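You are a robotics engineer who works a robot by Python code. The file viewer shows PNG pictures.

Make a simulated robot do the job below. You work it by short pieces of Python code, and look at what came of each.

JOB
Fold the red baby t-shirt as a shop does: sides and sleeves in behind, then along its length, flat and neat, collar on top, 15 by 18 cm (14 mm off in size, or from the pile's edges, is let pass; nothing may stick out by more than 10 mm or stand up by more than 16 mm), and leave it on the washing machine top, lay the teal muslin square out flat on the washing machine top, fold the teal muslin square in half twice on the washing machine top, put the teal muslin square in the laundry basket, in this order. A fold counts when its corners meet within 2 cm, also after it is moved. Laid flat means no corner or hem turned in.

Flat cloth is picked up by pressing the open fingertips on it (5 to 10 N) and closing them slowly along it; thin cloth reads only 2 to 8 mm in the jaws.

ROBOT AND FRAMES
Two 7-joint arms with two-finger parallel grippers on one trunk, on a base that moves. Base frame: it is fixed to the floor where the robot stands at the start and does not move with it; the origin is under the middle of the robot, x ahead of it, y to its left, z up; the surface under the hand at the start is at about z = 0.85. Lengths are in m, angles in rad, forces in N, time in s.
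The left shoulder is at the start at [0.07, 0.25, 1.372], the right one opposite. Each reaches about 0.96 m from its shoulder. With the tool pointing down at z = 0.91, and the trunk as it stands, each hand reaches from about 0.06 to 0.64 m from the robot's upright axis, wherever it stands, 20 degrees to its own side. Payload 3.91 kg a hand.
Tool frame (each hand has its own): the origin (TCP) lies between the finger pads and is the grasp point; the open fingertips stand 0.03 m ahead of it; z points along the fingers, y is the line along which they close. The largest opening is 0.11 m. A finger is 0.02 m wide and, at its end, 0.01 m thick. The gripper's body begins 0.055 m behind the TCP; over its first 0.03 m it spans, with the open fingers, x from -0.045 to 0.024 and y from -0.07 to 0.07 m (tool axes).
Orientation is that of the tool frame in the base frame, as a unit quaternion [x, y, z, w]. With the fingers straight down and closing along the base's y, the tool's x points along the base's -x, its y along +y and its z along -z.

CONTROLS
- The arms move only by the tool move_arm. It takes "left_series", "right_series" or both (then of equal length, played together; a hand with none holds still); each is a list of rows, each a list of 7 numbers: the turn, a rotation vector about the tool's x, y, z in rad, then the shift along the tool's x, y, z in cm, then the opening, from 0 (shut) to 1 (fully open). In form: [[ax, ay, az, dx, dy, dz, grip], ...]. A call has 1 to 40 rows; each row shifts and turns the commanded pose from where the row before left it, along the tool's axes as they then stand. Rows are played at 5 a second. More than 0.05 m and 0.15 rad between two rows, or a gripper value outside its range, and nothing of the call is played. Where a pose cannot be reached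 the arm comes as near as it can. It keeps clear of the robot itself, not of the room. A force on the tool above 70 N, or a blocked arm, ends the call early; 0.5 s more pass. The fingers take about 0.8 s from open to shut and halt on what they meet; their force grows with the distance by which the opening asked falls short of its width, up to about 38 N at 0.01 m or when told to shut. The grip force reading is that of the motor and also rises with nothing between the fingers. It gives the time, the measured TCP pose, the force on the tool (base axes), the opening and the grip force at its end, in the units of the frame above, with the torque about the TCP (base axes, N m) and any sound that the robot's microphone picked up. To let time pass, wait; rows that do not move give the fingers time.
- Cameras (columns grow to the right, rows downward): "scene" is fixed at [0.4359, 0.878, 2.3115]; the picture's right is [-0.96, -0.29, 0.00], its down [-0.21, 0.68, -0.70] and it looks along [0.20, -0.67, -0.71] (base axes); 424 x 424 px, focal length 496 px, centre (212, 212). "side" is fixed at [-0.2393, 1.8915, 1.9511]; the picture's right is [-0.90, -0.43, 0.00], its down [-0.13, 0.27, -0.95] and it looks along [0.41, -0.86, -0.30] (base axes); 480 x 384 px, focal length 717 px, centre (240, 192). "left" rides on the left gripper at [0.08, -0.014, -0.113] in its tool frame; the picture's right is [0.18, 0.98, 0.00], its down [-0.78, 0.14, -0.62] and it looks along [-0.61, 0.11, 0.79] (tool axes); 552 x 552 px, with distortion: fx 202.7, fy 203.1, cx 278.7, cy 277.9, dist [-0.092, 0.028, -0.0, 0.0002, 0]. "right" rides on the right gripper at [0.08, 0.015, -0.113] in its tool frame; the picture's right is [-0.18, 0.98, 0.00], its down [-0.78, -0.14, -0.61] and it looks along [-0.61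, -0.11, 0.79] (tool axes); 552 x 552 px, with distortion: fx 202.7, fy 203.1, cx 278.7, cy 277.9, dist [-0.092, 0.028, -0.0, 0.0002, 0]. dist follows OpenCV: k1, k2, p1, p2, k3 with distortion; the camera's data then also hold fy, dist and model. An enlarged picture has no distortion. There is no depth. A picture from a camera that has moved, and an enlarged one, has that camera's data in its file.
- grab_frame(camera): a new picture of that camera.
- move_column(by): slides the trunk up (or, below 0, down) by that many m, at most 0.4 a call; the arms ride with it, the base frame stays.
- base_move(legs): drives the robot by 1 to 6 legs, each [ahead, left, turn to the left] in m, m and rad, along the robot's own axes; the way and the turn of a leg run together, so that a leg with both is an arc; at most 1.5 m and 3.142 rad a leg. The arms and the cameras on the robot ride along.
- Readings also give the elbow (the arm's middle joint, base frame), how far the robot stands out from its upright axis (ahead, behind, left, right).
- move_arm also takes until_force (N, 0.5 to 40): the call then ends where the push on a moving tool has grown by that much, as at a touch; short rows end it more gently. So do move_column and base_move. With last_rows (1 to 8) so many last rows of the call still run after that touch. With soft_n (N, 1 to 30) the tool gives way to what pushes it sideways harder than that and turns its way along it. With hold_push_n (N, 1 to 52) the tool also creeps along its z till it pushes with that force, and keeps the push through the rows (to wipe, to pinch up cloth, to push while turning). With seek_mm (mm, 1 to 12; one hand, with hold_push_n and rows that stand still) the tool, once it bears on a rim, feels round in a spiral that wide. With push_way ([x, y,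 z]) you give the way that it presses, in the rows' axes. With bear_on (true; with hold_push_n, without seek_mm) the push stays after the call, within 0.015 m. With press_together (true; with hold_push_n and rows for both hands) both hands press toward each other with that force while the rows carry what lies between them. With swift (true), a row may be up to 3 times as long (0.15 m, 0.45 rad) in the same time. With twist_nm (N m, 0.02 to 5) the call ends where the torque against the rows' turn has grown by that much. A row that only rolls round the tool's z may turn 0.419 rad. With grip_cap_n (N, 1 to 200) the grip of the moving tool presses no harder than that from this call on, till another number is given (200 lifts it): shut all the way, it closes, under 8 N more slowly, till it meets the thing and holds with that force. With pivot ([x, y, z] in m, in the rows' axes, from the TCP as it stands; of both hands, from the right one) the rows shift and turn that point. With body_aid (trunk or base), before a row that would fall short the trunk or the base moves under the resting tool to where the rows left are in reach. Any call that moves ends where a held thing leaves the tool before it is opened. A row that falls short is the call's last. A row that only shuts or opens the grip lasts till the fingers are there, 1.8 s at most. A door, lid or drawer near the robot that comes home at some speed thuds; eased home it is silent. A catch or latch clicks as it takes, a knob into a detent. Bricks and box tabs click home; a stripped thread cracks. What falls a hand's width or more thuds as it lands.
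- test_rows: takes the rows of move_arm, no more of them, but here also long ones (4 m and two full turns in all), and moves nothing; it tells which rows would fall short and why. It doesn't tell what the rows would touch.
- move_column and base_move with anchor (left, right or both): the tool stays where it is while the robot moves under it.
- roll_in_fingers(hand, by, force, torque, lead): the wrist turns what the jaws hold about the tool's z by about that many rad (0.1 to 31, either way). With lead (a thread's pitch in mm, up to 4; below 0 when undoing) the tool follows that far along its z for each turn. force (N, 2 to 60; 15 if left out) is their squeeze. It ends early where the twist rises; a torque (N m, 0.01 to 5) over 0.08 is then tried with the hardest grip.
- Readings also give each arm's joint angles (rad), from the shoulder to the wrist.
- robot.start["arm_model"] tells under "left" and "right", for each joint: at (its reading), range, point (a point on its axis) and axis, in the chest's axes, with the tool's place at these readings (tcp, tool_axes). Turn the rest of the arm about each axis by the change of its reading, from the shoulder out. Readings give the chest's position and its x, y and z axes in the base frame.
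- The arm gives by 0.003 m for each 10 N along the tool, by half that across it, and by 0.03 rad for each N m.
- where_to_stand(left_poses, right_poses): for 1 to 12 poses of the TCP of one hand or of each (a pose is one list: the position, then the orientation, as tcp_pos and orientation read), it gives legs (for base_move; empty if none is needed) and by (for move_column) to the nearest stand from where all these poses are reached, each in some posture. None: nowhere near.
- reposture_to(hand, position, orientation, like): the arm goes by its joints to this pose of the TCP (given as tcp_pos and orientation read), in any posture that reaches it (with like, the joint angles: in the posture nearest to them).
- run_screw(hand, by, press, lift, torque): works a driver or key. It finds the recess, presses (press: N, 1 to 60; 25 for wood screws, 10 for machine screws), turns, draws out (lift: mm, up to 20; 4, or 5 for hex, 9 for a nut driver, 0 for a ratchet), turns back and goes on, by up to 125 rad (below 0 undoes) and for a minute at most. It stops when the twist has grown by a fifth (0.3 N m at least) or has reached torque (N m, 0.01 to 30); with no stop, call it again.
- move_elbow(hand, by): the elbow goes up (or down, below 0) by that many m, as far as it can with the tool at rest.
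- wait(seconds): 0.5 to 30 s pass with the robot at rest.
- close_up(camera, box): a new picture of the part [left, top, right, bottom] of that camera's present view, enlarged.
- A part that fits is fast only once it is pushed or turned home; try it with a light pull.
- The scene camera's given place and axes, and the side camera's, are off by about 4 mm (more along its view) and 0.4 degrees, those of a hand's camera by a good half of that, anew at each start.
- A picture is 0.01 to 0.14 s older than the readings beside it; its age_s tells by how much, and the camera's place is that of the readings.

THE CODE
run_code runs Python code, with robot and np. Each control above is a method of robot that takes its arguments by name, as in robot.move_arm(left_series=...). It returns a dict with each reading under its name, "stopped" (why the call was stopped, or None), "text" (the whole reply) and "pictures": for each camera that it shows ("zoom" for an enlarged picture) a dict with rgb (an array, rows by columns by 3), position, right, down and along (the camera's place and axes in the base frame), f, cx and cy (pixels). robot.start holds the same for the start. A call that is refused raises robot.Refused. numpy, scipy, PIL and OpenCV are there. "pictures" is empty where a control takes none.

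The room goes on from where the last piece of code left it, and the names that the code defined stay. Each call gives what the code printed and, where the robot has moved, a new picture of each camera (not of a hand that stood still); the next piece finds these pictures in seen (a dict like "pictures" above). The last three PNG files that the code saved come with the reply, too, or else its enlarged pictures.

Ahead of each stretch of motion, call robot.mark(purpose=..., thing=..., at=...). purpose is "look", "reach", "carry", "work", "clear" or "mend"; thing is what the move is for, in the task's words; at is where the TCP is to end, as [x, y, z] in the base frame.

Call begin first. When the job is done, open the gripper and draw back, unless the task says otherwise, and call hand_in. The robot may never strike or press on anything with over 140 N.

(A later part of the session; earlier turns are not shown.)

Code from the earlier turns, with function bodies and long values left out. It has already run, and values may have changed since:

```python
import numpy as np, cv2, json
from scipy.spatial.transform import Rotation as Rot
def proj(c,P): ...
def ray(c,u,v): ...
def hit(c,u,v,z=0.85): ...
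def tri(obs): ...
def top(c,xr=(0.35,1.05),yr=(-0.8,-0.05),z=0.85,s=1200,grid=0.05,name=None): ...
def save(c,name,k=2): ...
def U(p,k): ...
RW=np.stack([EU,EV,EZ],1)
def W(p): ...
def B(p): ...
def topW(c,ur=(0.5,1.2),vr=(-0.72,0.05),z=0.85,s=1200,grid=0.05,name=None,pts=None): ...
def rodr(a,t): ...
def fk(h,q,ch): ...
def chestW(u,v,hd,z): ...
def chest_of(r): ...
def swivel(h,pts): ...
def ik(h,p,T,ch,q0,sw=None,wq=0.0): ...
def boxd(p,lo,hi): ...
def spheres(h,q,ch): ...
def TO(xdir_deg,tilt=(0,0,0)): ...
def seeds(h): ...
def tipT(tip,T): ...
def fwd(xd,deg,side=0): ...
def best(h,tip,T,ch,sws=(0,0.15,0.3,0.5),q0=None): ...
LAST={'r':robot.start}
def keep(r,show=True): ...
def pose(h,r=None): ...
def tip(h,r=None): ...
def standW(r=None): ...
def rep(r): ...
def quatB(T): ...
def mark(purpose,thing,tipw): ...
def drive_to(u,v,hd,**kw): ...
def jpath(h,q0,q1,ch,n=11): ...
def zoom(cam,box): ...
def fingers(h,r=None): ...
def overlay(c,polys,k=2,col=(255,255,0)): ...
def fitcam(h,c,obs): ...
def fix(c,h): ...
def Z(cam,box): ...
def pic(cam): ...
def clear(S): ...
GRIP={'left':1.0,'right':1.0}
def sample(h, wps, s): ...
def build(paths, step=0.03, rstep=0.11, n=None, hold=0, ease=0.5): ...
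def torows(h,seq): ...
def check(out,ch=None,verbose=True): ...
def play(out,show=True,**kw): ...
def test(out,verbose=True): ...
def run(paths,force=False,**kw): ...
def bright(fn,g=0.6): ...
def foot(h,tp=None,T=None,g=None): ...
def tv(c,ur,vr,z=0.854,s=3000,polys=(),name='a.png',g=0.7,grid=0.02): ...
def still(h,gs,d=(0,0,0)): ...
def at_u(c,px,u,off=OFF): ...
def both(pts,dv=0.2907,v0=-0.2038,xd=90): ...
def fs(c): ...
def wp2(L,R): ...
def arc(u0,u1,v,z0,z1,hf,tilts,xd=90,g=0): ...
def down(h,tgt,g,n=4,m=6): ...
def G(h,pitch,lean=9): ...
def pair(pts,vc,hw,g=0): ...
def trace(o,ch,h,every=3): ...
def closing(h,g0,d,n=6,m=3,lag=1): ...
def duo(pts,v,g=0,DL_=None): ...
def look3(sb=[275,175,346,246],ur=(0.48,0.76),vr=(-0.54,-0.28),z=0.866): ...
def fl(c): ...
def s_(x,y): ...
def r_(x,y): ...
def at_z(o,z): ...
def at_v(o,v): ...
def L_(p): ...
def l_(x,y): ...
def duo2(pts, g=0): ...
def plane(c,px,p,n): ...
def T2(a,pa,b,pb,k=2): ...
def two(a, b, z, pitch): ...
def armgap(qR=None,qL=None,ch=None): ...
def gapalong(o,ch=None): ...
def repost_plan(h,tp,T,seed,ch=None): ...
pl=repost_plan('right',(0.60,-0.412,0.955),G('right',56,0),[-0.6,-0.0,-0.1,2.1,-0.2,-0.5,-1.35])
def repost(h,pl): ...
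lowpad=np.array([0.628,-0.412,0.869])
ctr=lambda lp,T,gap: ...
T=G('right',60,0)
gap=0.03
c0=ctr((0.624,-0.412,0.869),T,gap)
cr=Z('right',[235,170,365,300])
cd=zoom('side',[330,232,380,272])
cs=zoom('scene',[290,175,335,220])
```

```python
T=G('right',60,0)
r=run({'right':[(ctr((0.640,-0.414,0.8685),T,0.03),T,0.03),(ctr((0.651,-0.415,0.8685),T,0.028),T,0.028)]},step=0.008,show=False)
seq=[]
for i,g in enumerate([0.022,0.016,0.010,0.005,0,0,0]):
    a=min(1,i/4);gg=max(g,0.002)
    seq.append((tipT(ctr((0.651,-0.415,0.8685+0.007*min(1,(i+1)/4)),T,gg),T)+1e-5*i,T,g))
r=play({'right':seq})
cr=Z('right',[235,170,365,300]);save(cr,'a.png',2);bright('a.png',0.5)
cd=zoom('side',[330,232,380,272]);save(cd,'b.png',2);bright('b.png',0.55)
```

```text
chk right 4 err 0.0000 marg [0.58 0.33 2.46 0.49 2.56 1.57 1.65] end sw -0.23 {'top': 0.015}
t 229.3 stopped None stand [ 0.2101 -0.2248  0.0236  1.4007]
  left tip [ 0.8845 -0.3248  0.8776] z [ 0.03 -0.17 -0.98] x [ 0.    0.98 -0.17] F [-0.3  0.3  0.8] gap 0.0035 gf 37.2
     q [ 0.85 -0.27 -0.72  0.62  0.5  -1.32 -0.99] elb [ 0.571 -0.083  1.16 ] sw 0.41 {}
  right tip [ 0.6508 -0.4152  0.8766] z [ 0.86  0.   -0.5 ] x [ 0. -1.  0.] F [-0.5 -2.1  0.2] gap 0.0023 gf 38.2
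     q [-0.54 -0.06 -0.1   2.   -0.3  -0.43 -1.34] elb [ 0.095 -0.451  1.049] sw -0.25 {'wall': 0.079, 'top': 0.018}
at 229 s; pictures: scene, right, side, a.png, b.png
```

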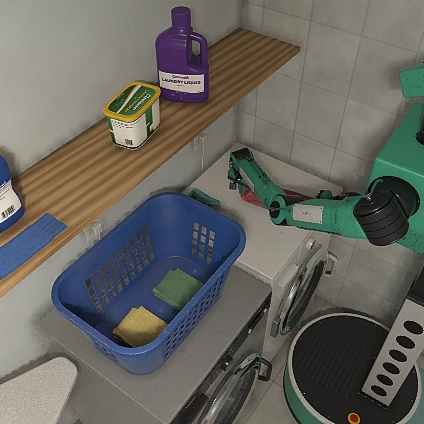

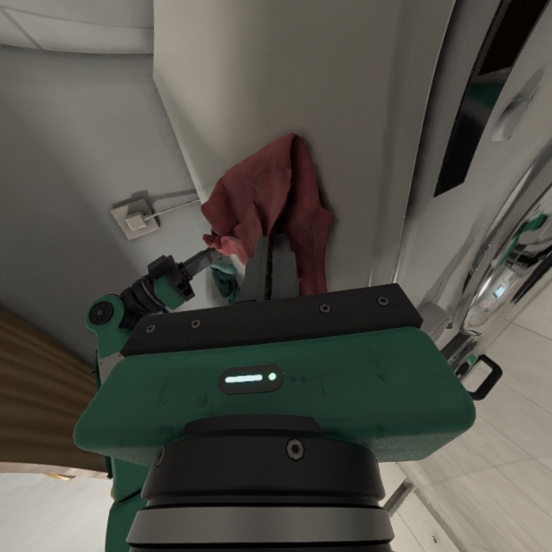

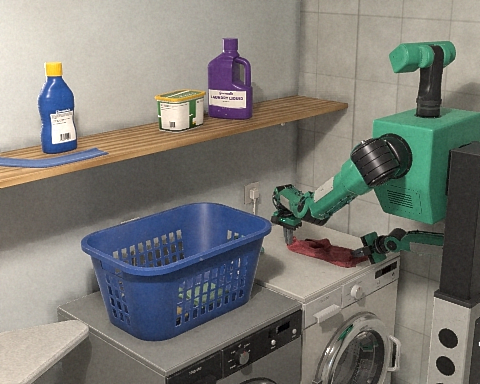

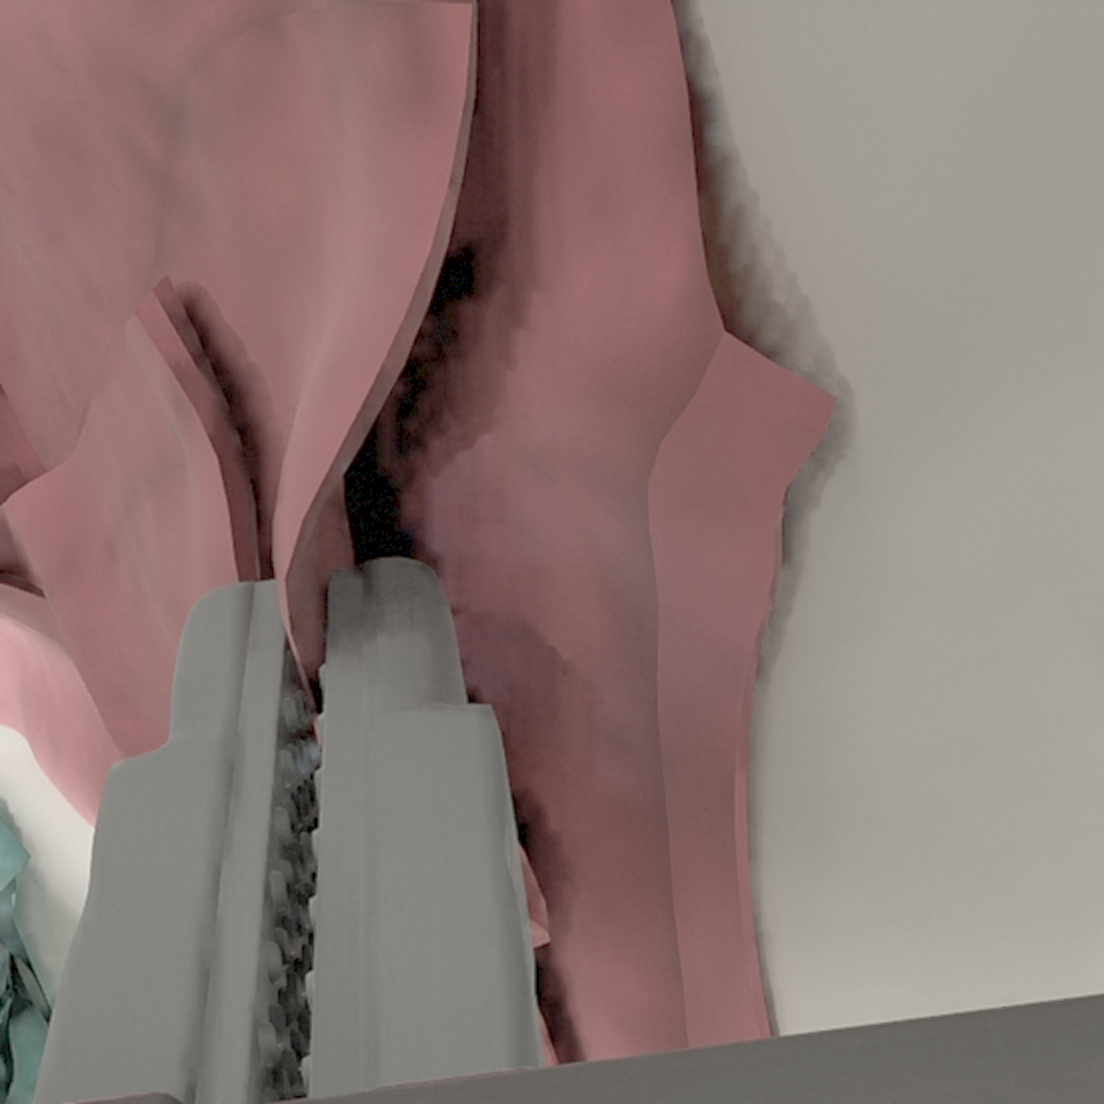

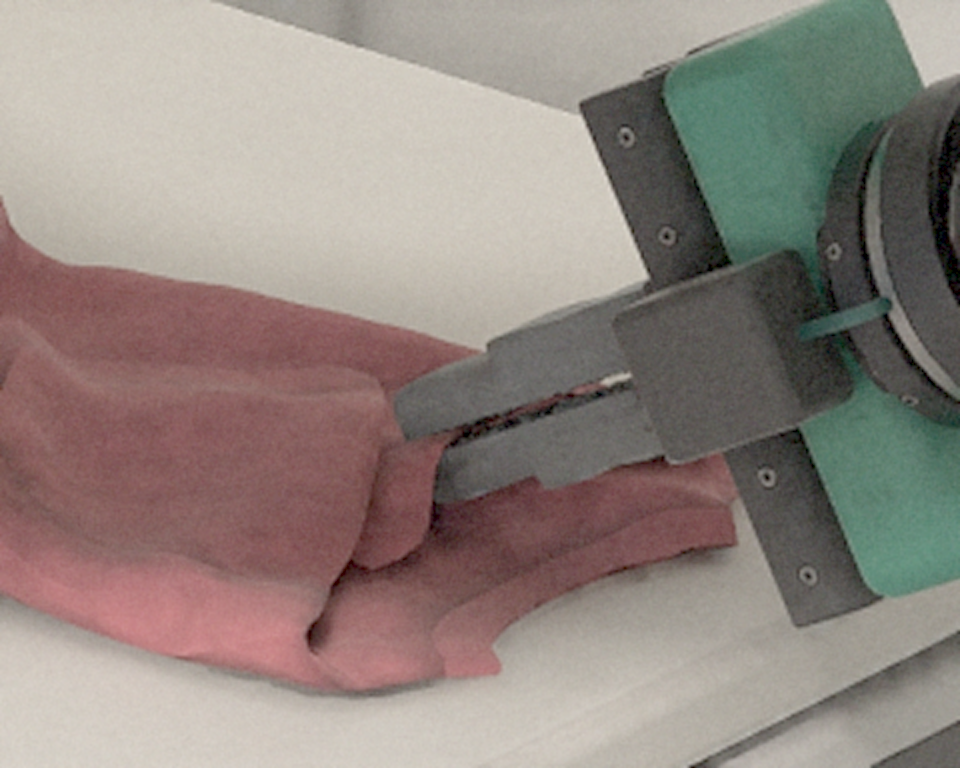

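```python
T=G('right',60,0)
r=run({'right':[((0.647,-0.44,0.888),T,0),((0.642,-0.468,0.915),T,0)]},step=0.008)
cr=Z('right',[200,150,400,350]);save(cr,'a.png',2);bright('a.png',0.5)
cd=zoom('side',[312,218,382,274]);save(cd,'b.png',2);bright('b.png',0.55)
c6=Z('left',[0,200,190,390]);save(c6,'c.png',2);bright('c.png',0.45)
```

```text
chk right 11 err 0.0000 marg [0.58 0.36 2.47 0.39 2.57 1.5  1.66] end sw 0.12 {'wall': 0.037, 'top': 0.017}
t 231.8 stopped None stand [ 0.2101 -0.2248  0.0236  1.4008]
  left tip [ 0.8845 -0.3251  0.8776] z [ 0.03 -0.17 -0.98] x [ 0.    0.98 -0.17] F [-0.3  0.2  0.4] gap 0.0035 gf 38.1
     q [ 0.85 -0.27 -0.72  0.62  0.5  -1.32 -0.99] elb [ 0.571 -0.083  1.16 ] sw 0.41 {}
  right tip [ 0.6424 -0.4686  0.9149] z [ 0.87  0.   -0.5 ] x [ 0. -1.  0.] F [ 0.1 -2.3 -0.1] gap 0.0023 gf 38.2
     q [-0.58  0.09 -0.05  2.12 -0.17 -0.49 -1.33] elb [ 0.082 -0.509  1.057] sw 0.11 {'wall': 0.04, 'top': 0.054}
at 232 s; pictures: scene, right, side, a.png, b.png, c.png
```

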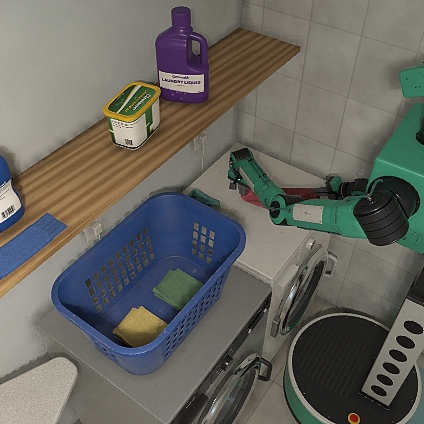

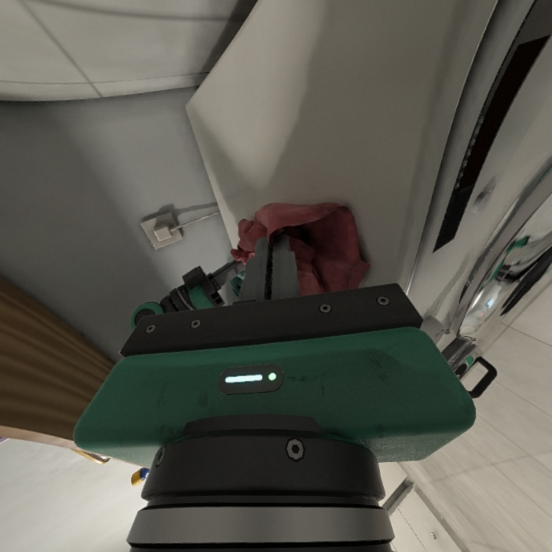

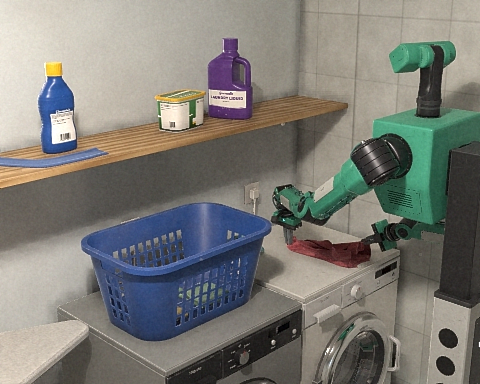

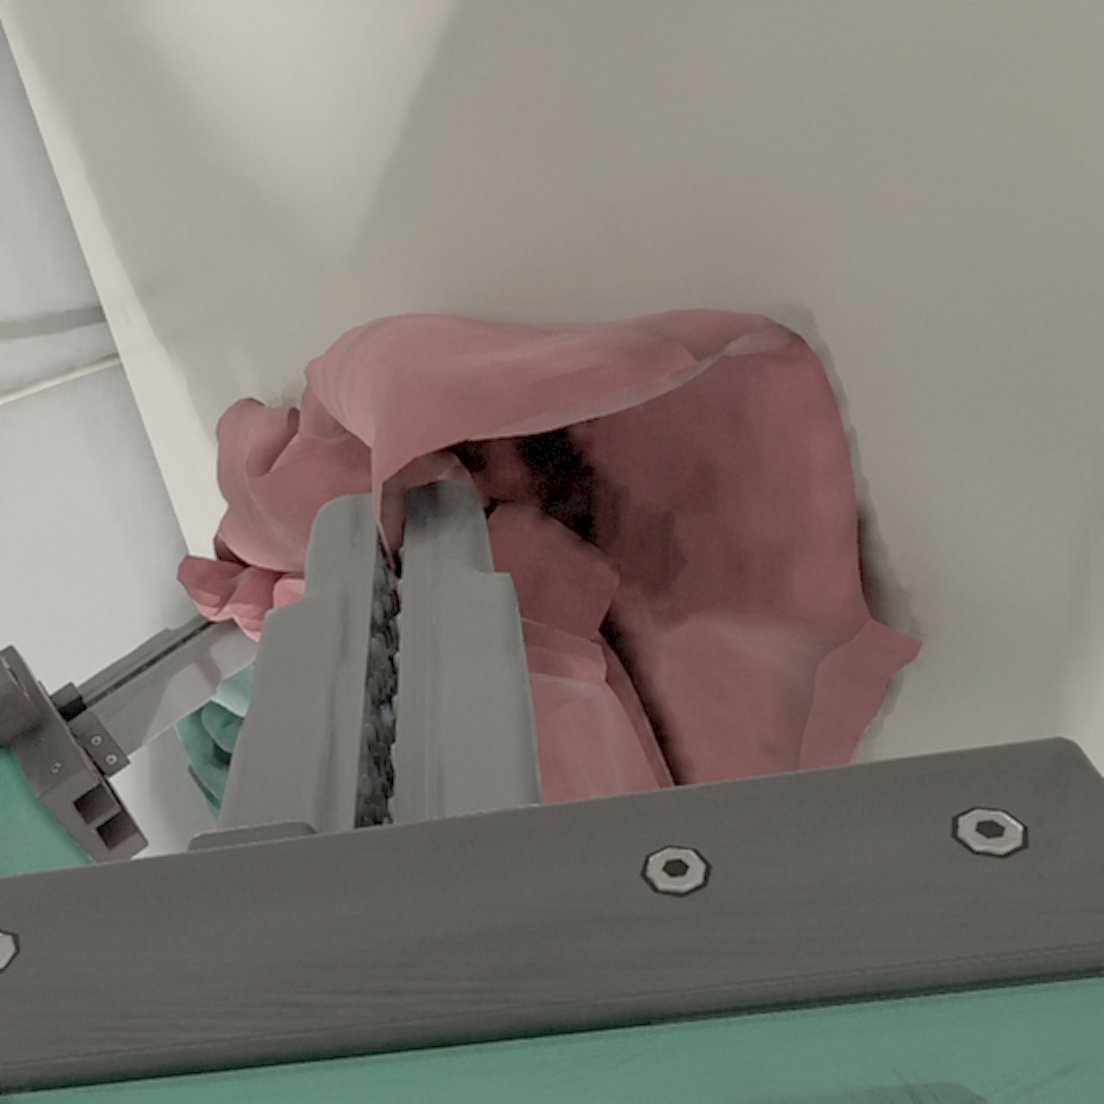

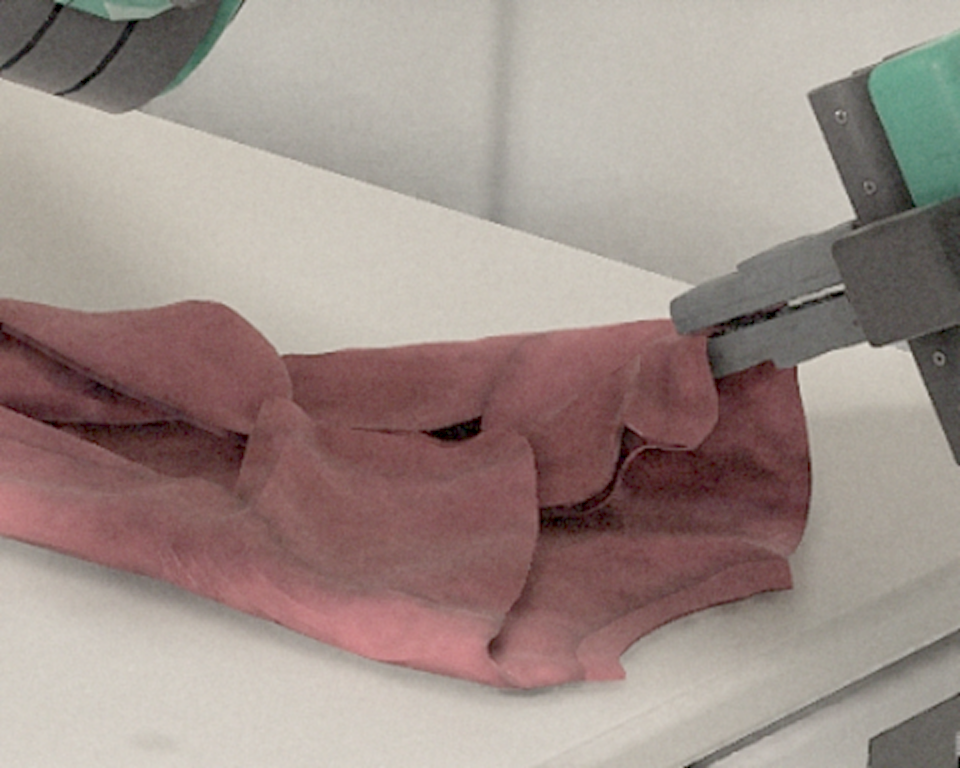

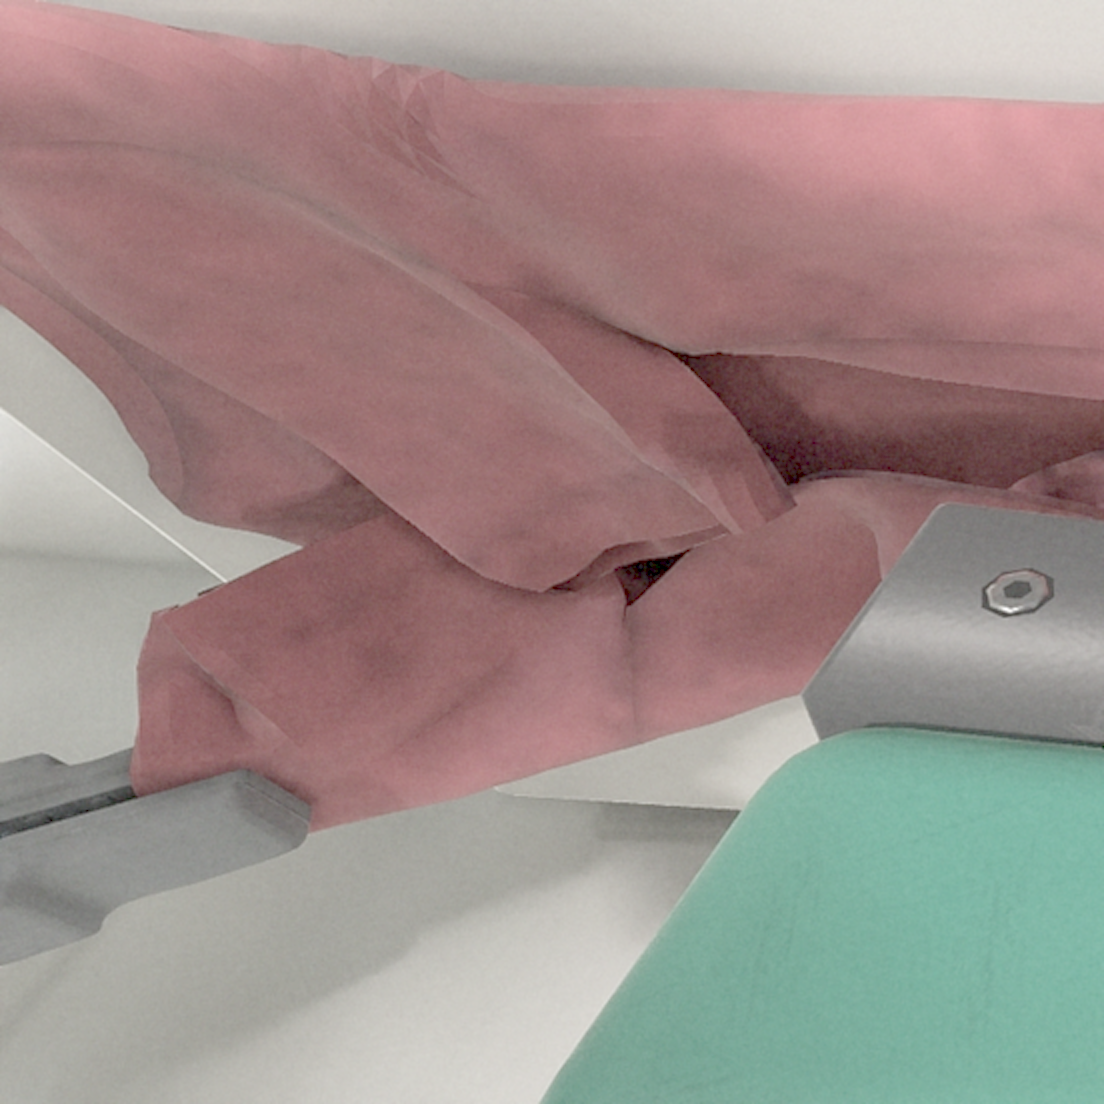

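```python
def GR(pitch,roll): return G('right',pitch,0)@rodr([0,0,1],np.radians(roll))
r=run({'right':[((0.641,-0.474,0.928),GR(61,25),0),((0.640,-0.478,0.94),GR(62,55),0)]},step=0.008,rstep=0.13)
cr=Z('right',[180,120,420,360]);save(cr,'a.png',2);bright('a.png',0.5)
cd=zoom('side',[312,212,382,268]);save(cd,'b.png',2);bright('b.png',0.55)
c6=Z('left',[0,220,190,410]);save(c6,'c.png',2);bright('c.png',0.45)
```

```text
chk right 9 err 0.0000 marg [0.56 0.26 2.45 0.33 2.64 1.49 1.7 ] end sw -0.12 {'wall': 0.045, 'top': 0.055}
t 234.3 stopped None stand [ 0.2101 -0.2248  0.0236  1.4007]
  left tip [ 0.8845 -0.3248  0.8776] z [ 0.03 -0.17 -0.98] x [ 0.    0.98 -0.17] F [-0.6  0.3  0.3] gap 0.0035 gf 38.1
     q [ 0.85 -0.27 -0.72  0.62  0.5  -1.32 -0.99] elb [ 0.571 -0.083  1.16 ] sw 0.41 {}
  right tip [ 0.6402 -0.4786  0.94  ] z [ 0.88 -0.   -0.47] x [-0.39 -0.57 -0.72] F [-0.2 -2.2 -0.5] gap 0.0023 gf 38.1
     q [-0.59 -0.15  0.12  2.19  0.22 -0.52 -0.92] elb [ 0.078 -0.42   1.061] sw -0.13 {'wall': 0.074}
at 236 s; pictures: scene, right, side, a.png, b.png, c.png
```

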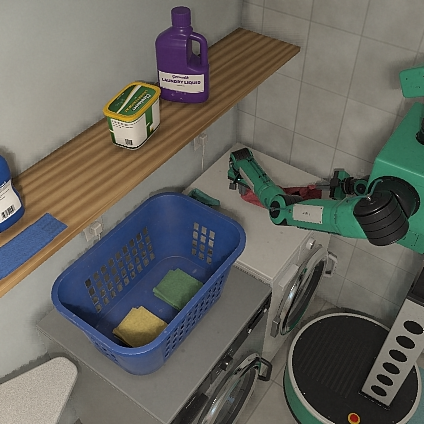

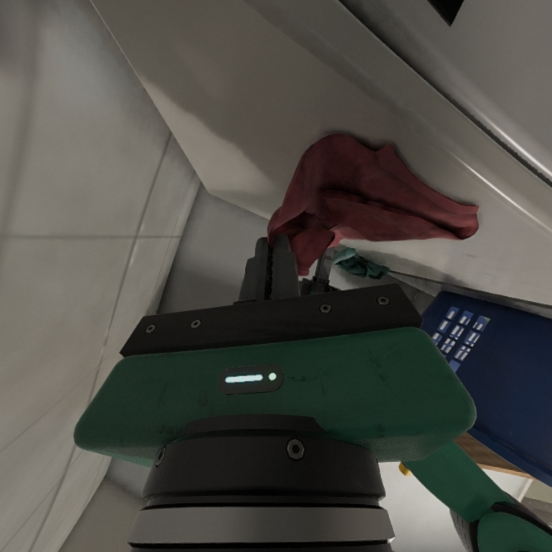

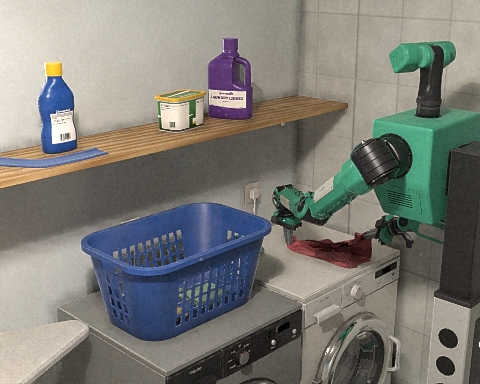

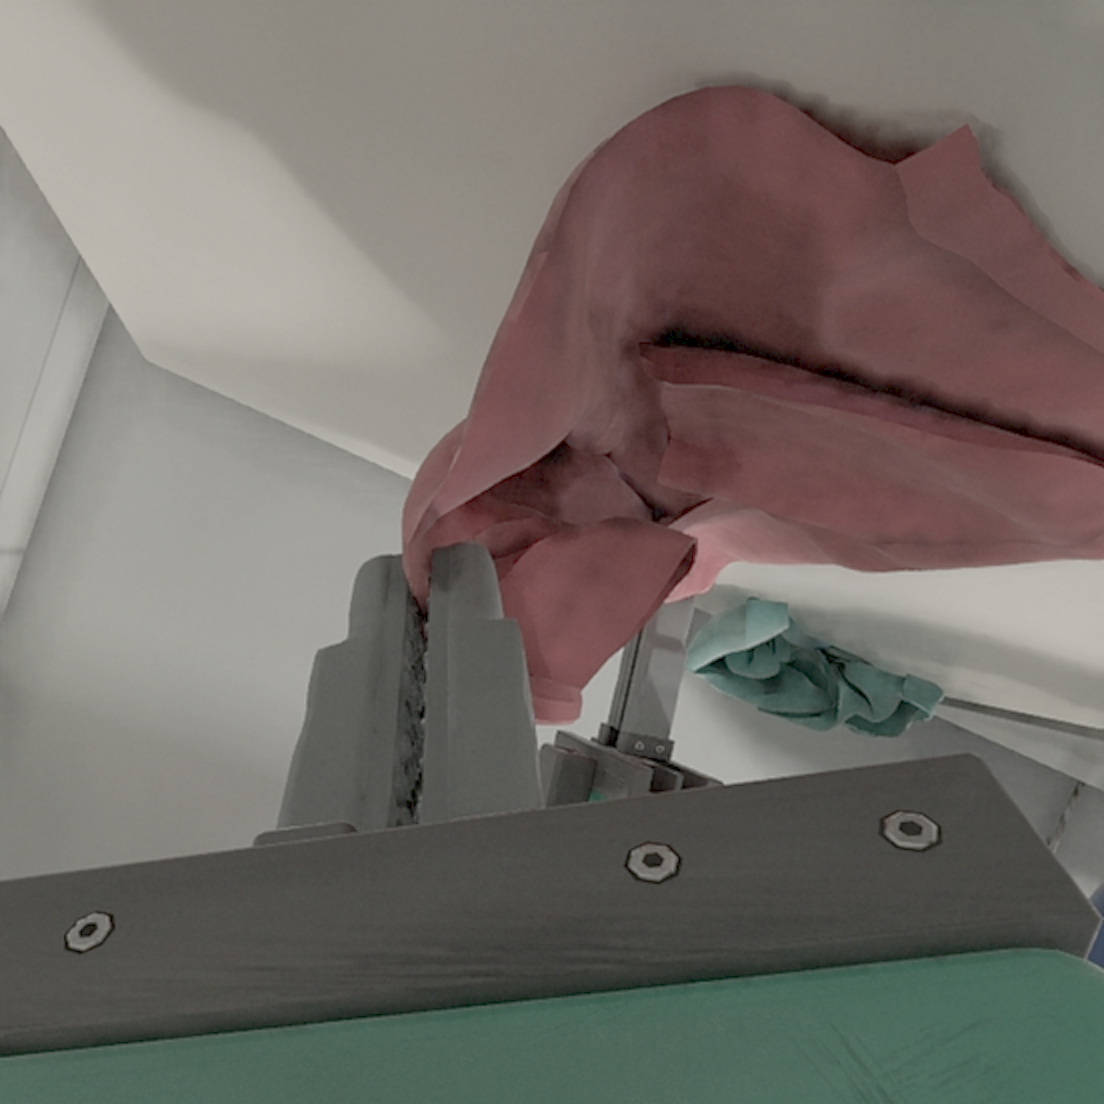

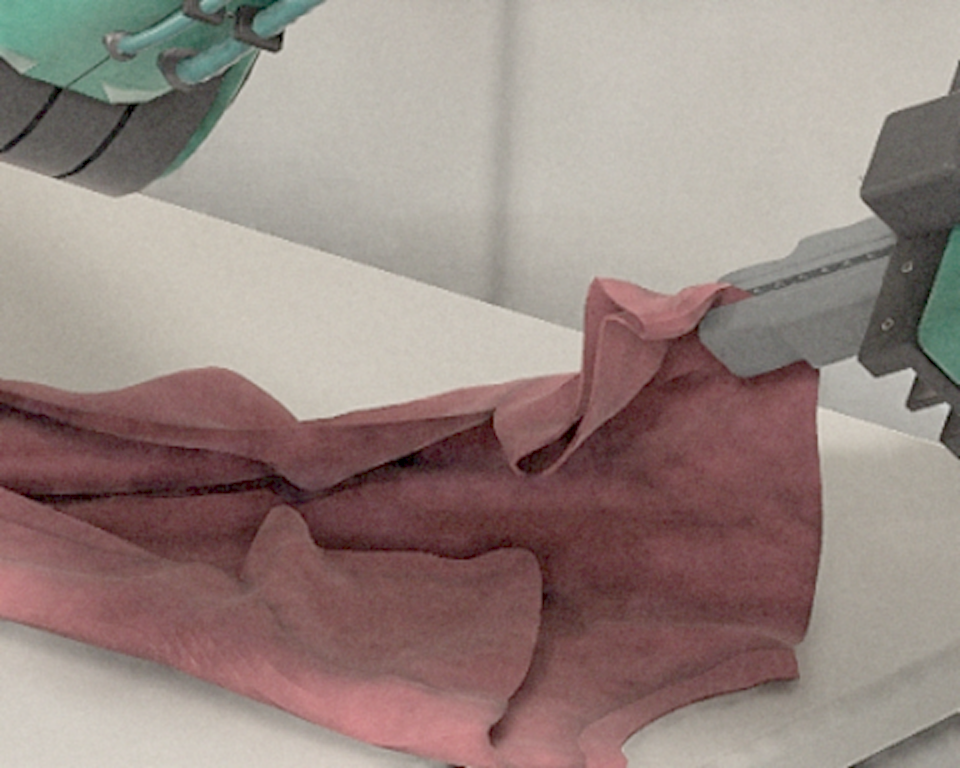

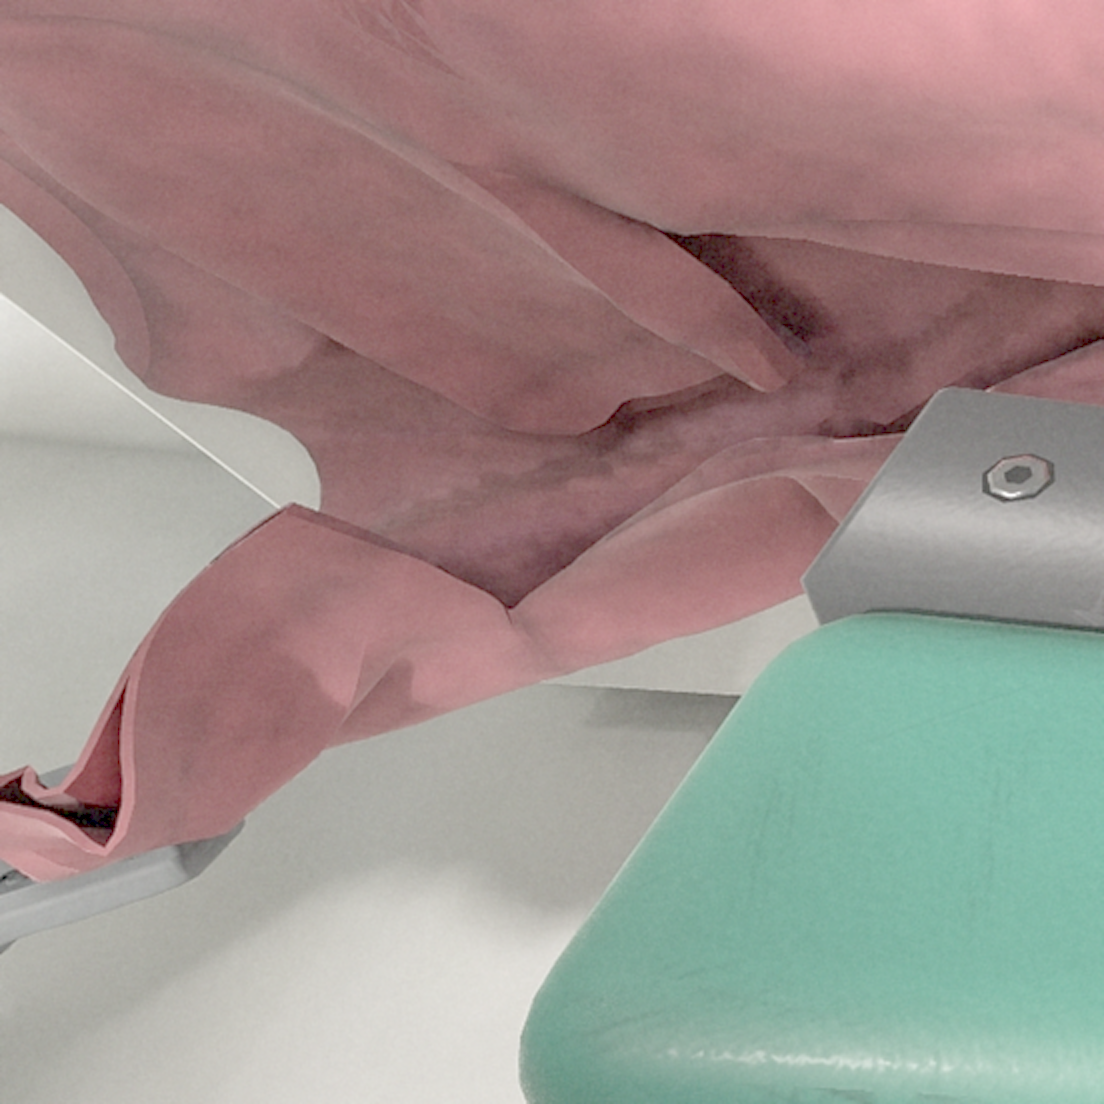

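```python
def GRY(pitch,roll,yaw): return rodr([0,0,1],np.radians(yaw))@GR(pitch,roll)
r=run({'right':[((0.648,-0.44,0.928),GRY(62,52,-3),0),((0.656,-0.408,0.907),GRY(61,45,-6),0),((0.660,-0.392,0.893),GRY(60,38,-8),0)]},step=0.01,rstep=0.1)
cr=Z('right',[180,120,420,360]);save(cr,'a.png',2);bright('a.png',0.5)
cd=zoom('side',[312,222,382,278]);save(cd,'b.png',2);bright('b.png',0.55)
c6=Z('left',[0,200,190,390]);save(c6,'c.png',2);bright('c.png',0.45)
```

```text
chk right 13 err 0.0000 marg [0.57 0.01 2.45 0.34 2.52 1.48 1.97] end sw -0.76 {'top': 0.035}
t 239.9 stopped None stand [ 0.2101 -0.2248  0.0236  1.4008]
  left tip [ 0.8845 -0.325   0.8777] z [ 0.03 -0.17 -0.98] x [ 0.    0.98 -0.17] F [-0.   0.6  0.2] gap 0.0035 gf 38.6
     q [ 0.85 -0.27 -0.72  0.62  0.5  -1.32 -0.99] elb [ 0.571 -0.083  1.16 ] sw 0.41 {}
  right tip [ 0.6602 -0.3909  0.8927] z [ 0.86 -0.12 -0.5 ] x [-0.41 -0.74 -0.54] F [-0.4 -2.2 -0.8] gap 0.0023 gf 38.1
     q [-0.52 -0.16 -0.17  2.   -0.68 -0.5  -0.38] elb [ 0.104 -0.409  1.049] sw -0.48 {'wall': 0.079, 'top': 0.036}
at 241 s; pictures: scene, right, side, a.png, b.png, c.png
```

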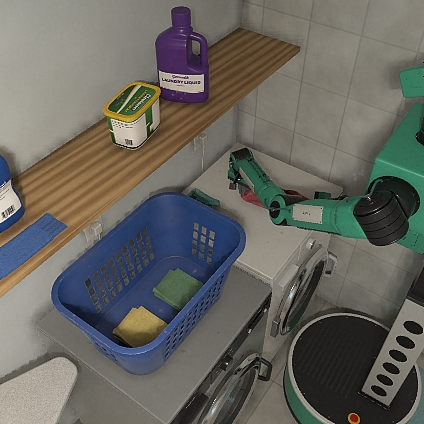

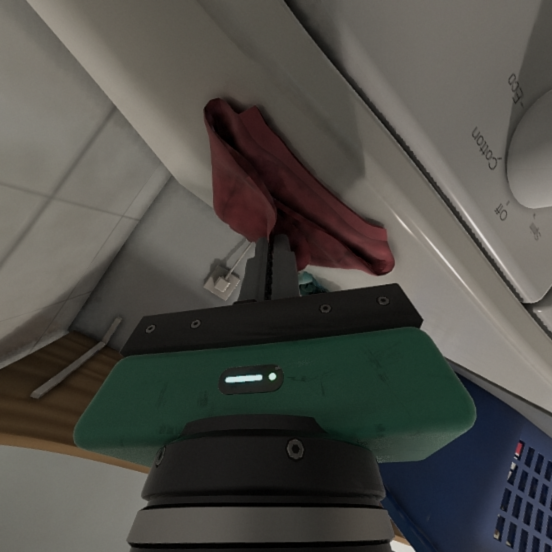

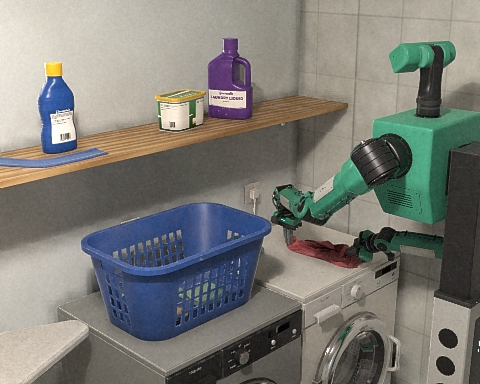

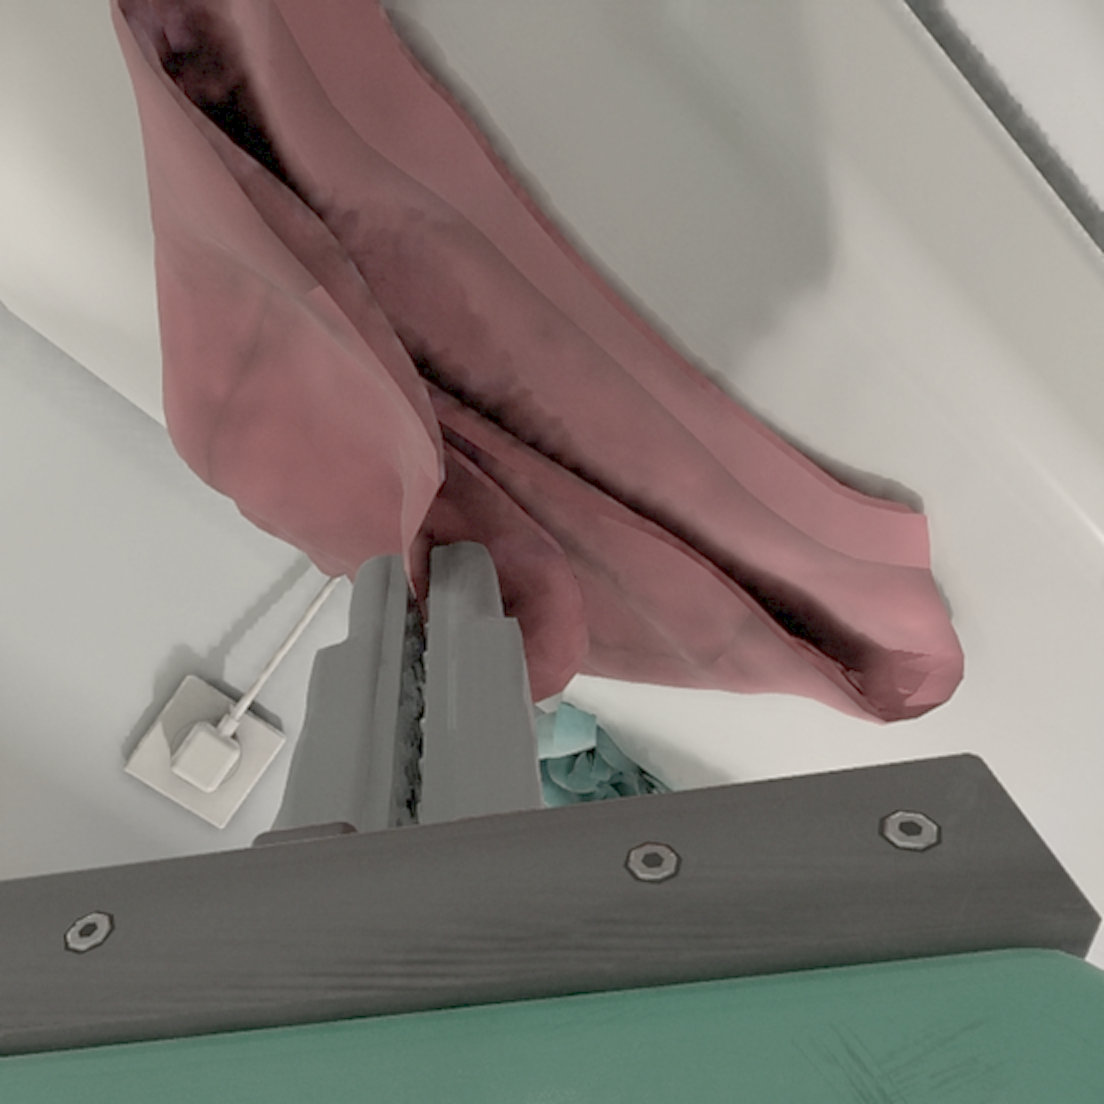

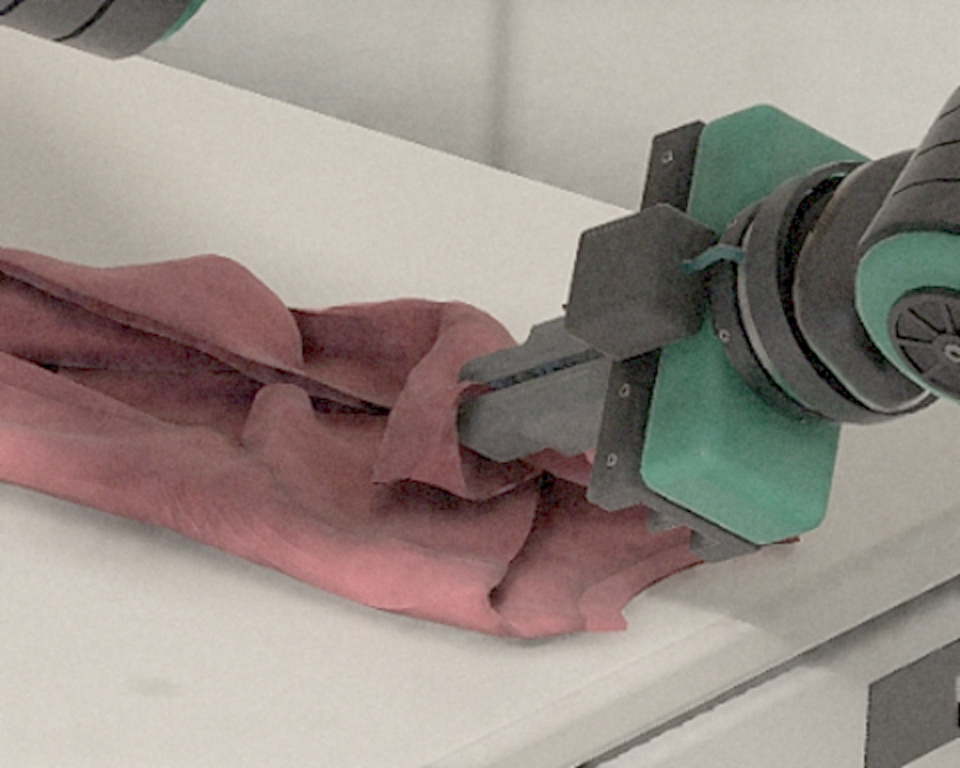

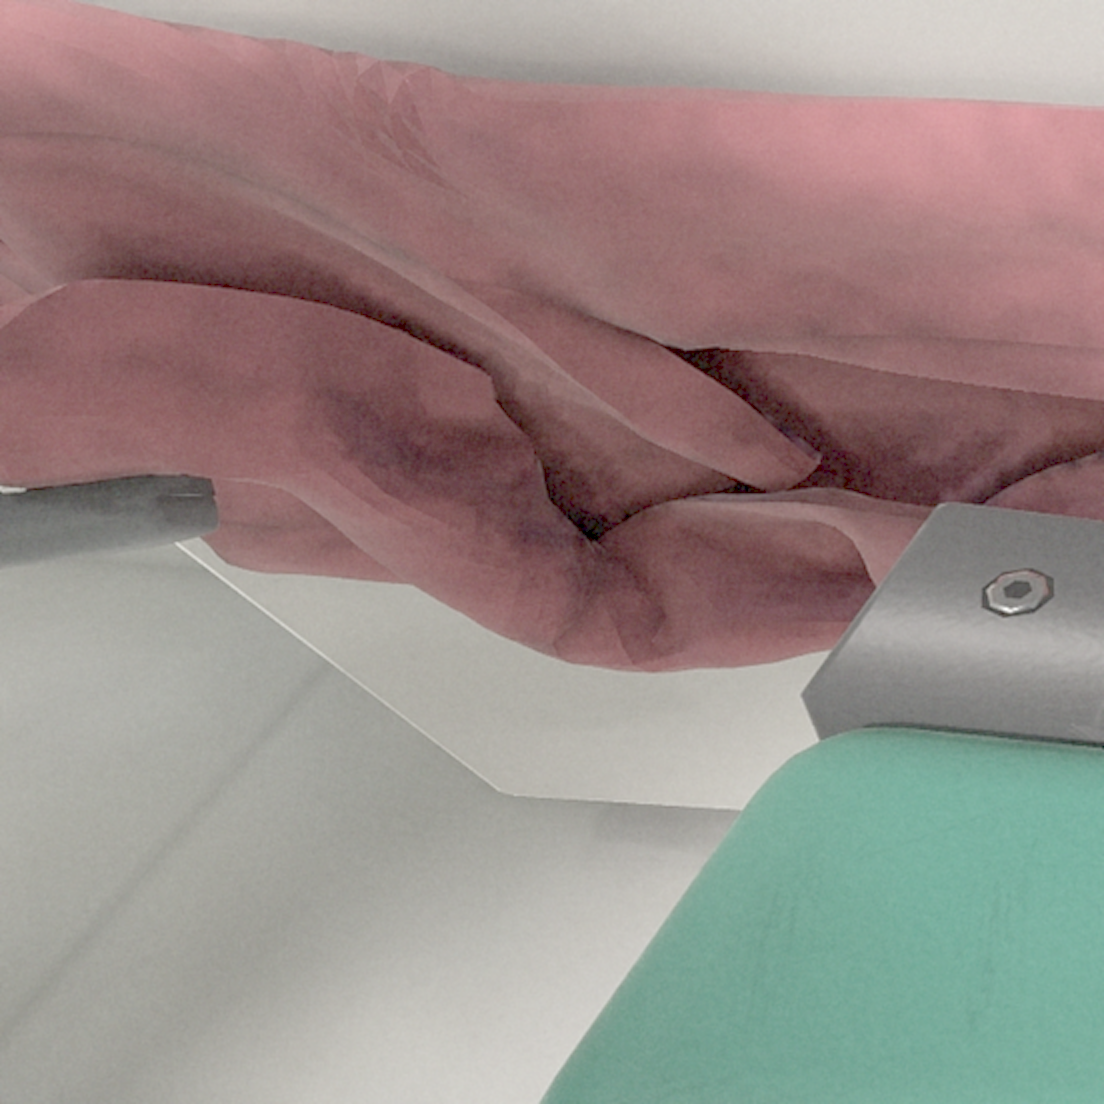

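```python
print(tip('right'),GRIP)
crw=Z('right',[170,70,410,310]);save(crw,'a.png',2);bright('a.png',0.5)
tv(fl(c6),(0.60,0.84),(-0.52,-0.28),z=0.865,s=3800,name='b.png',g=0.45)
tv(crw,(0.58,0.76),(-0.52,-0.28),z=0.858,s=3800,name='c.png',g=0.5)
C6=fl(c6);CD=fs(cd)
for n,pa,pb in [('armpit',(595,543),(390,412)),('cuff_lo',(492,378),(375,480)),('bulge',(650,670),(430,300)),('cuff_mid',(70,285),(470,500))]:
    print(n,T2(C6,pa,CD,pb))
```

```text
[ 0.6602 -0.3909  0.8927] {'left': 0.0, 'right': 0.0}
armpit (array([ 0.7047, -0.4136,  0.8722]), 9.7)
cuff_lo (array([ 0.6906, -0.3864,  0.8594]), 1.8)
bulge (array([ 0.7131, -0.439 ,  0.8921]), 0.7)
cuff_mid (array([ 0.6441, -0.3657,  0.8707]), 4.0)
at 241 s; pictures: a.png, b.png, c.png
```

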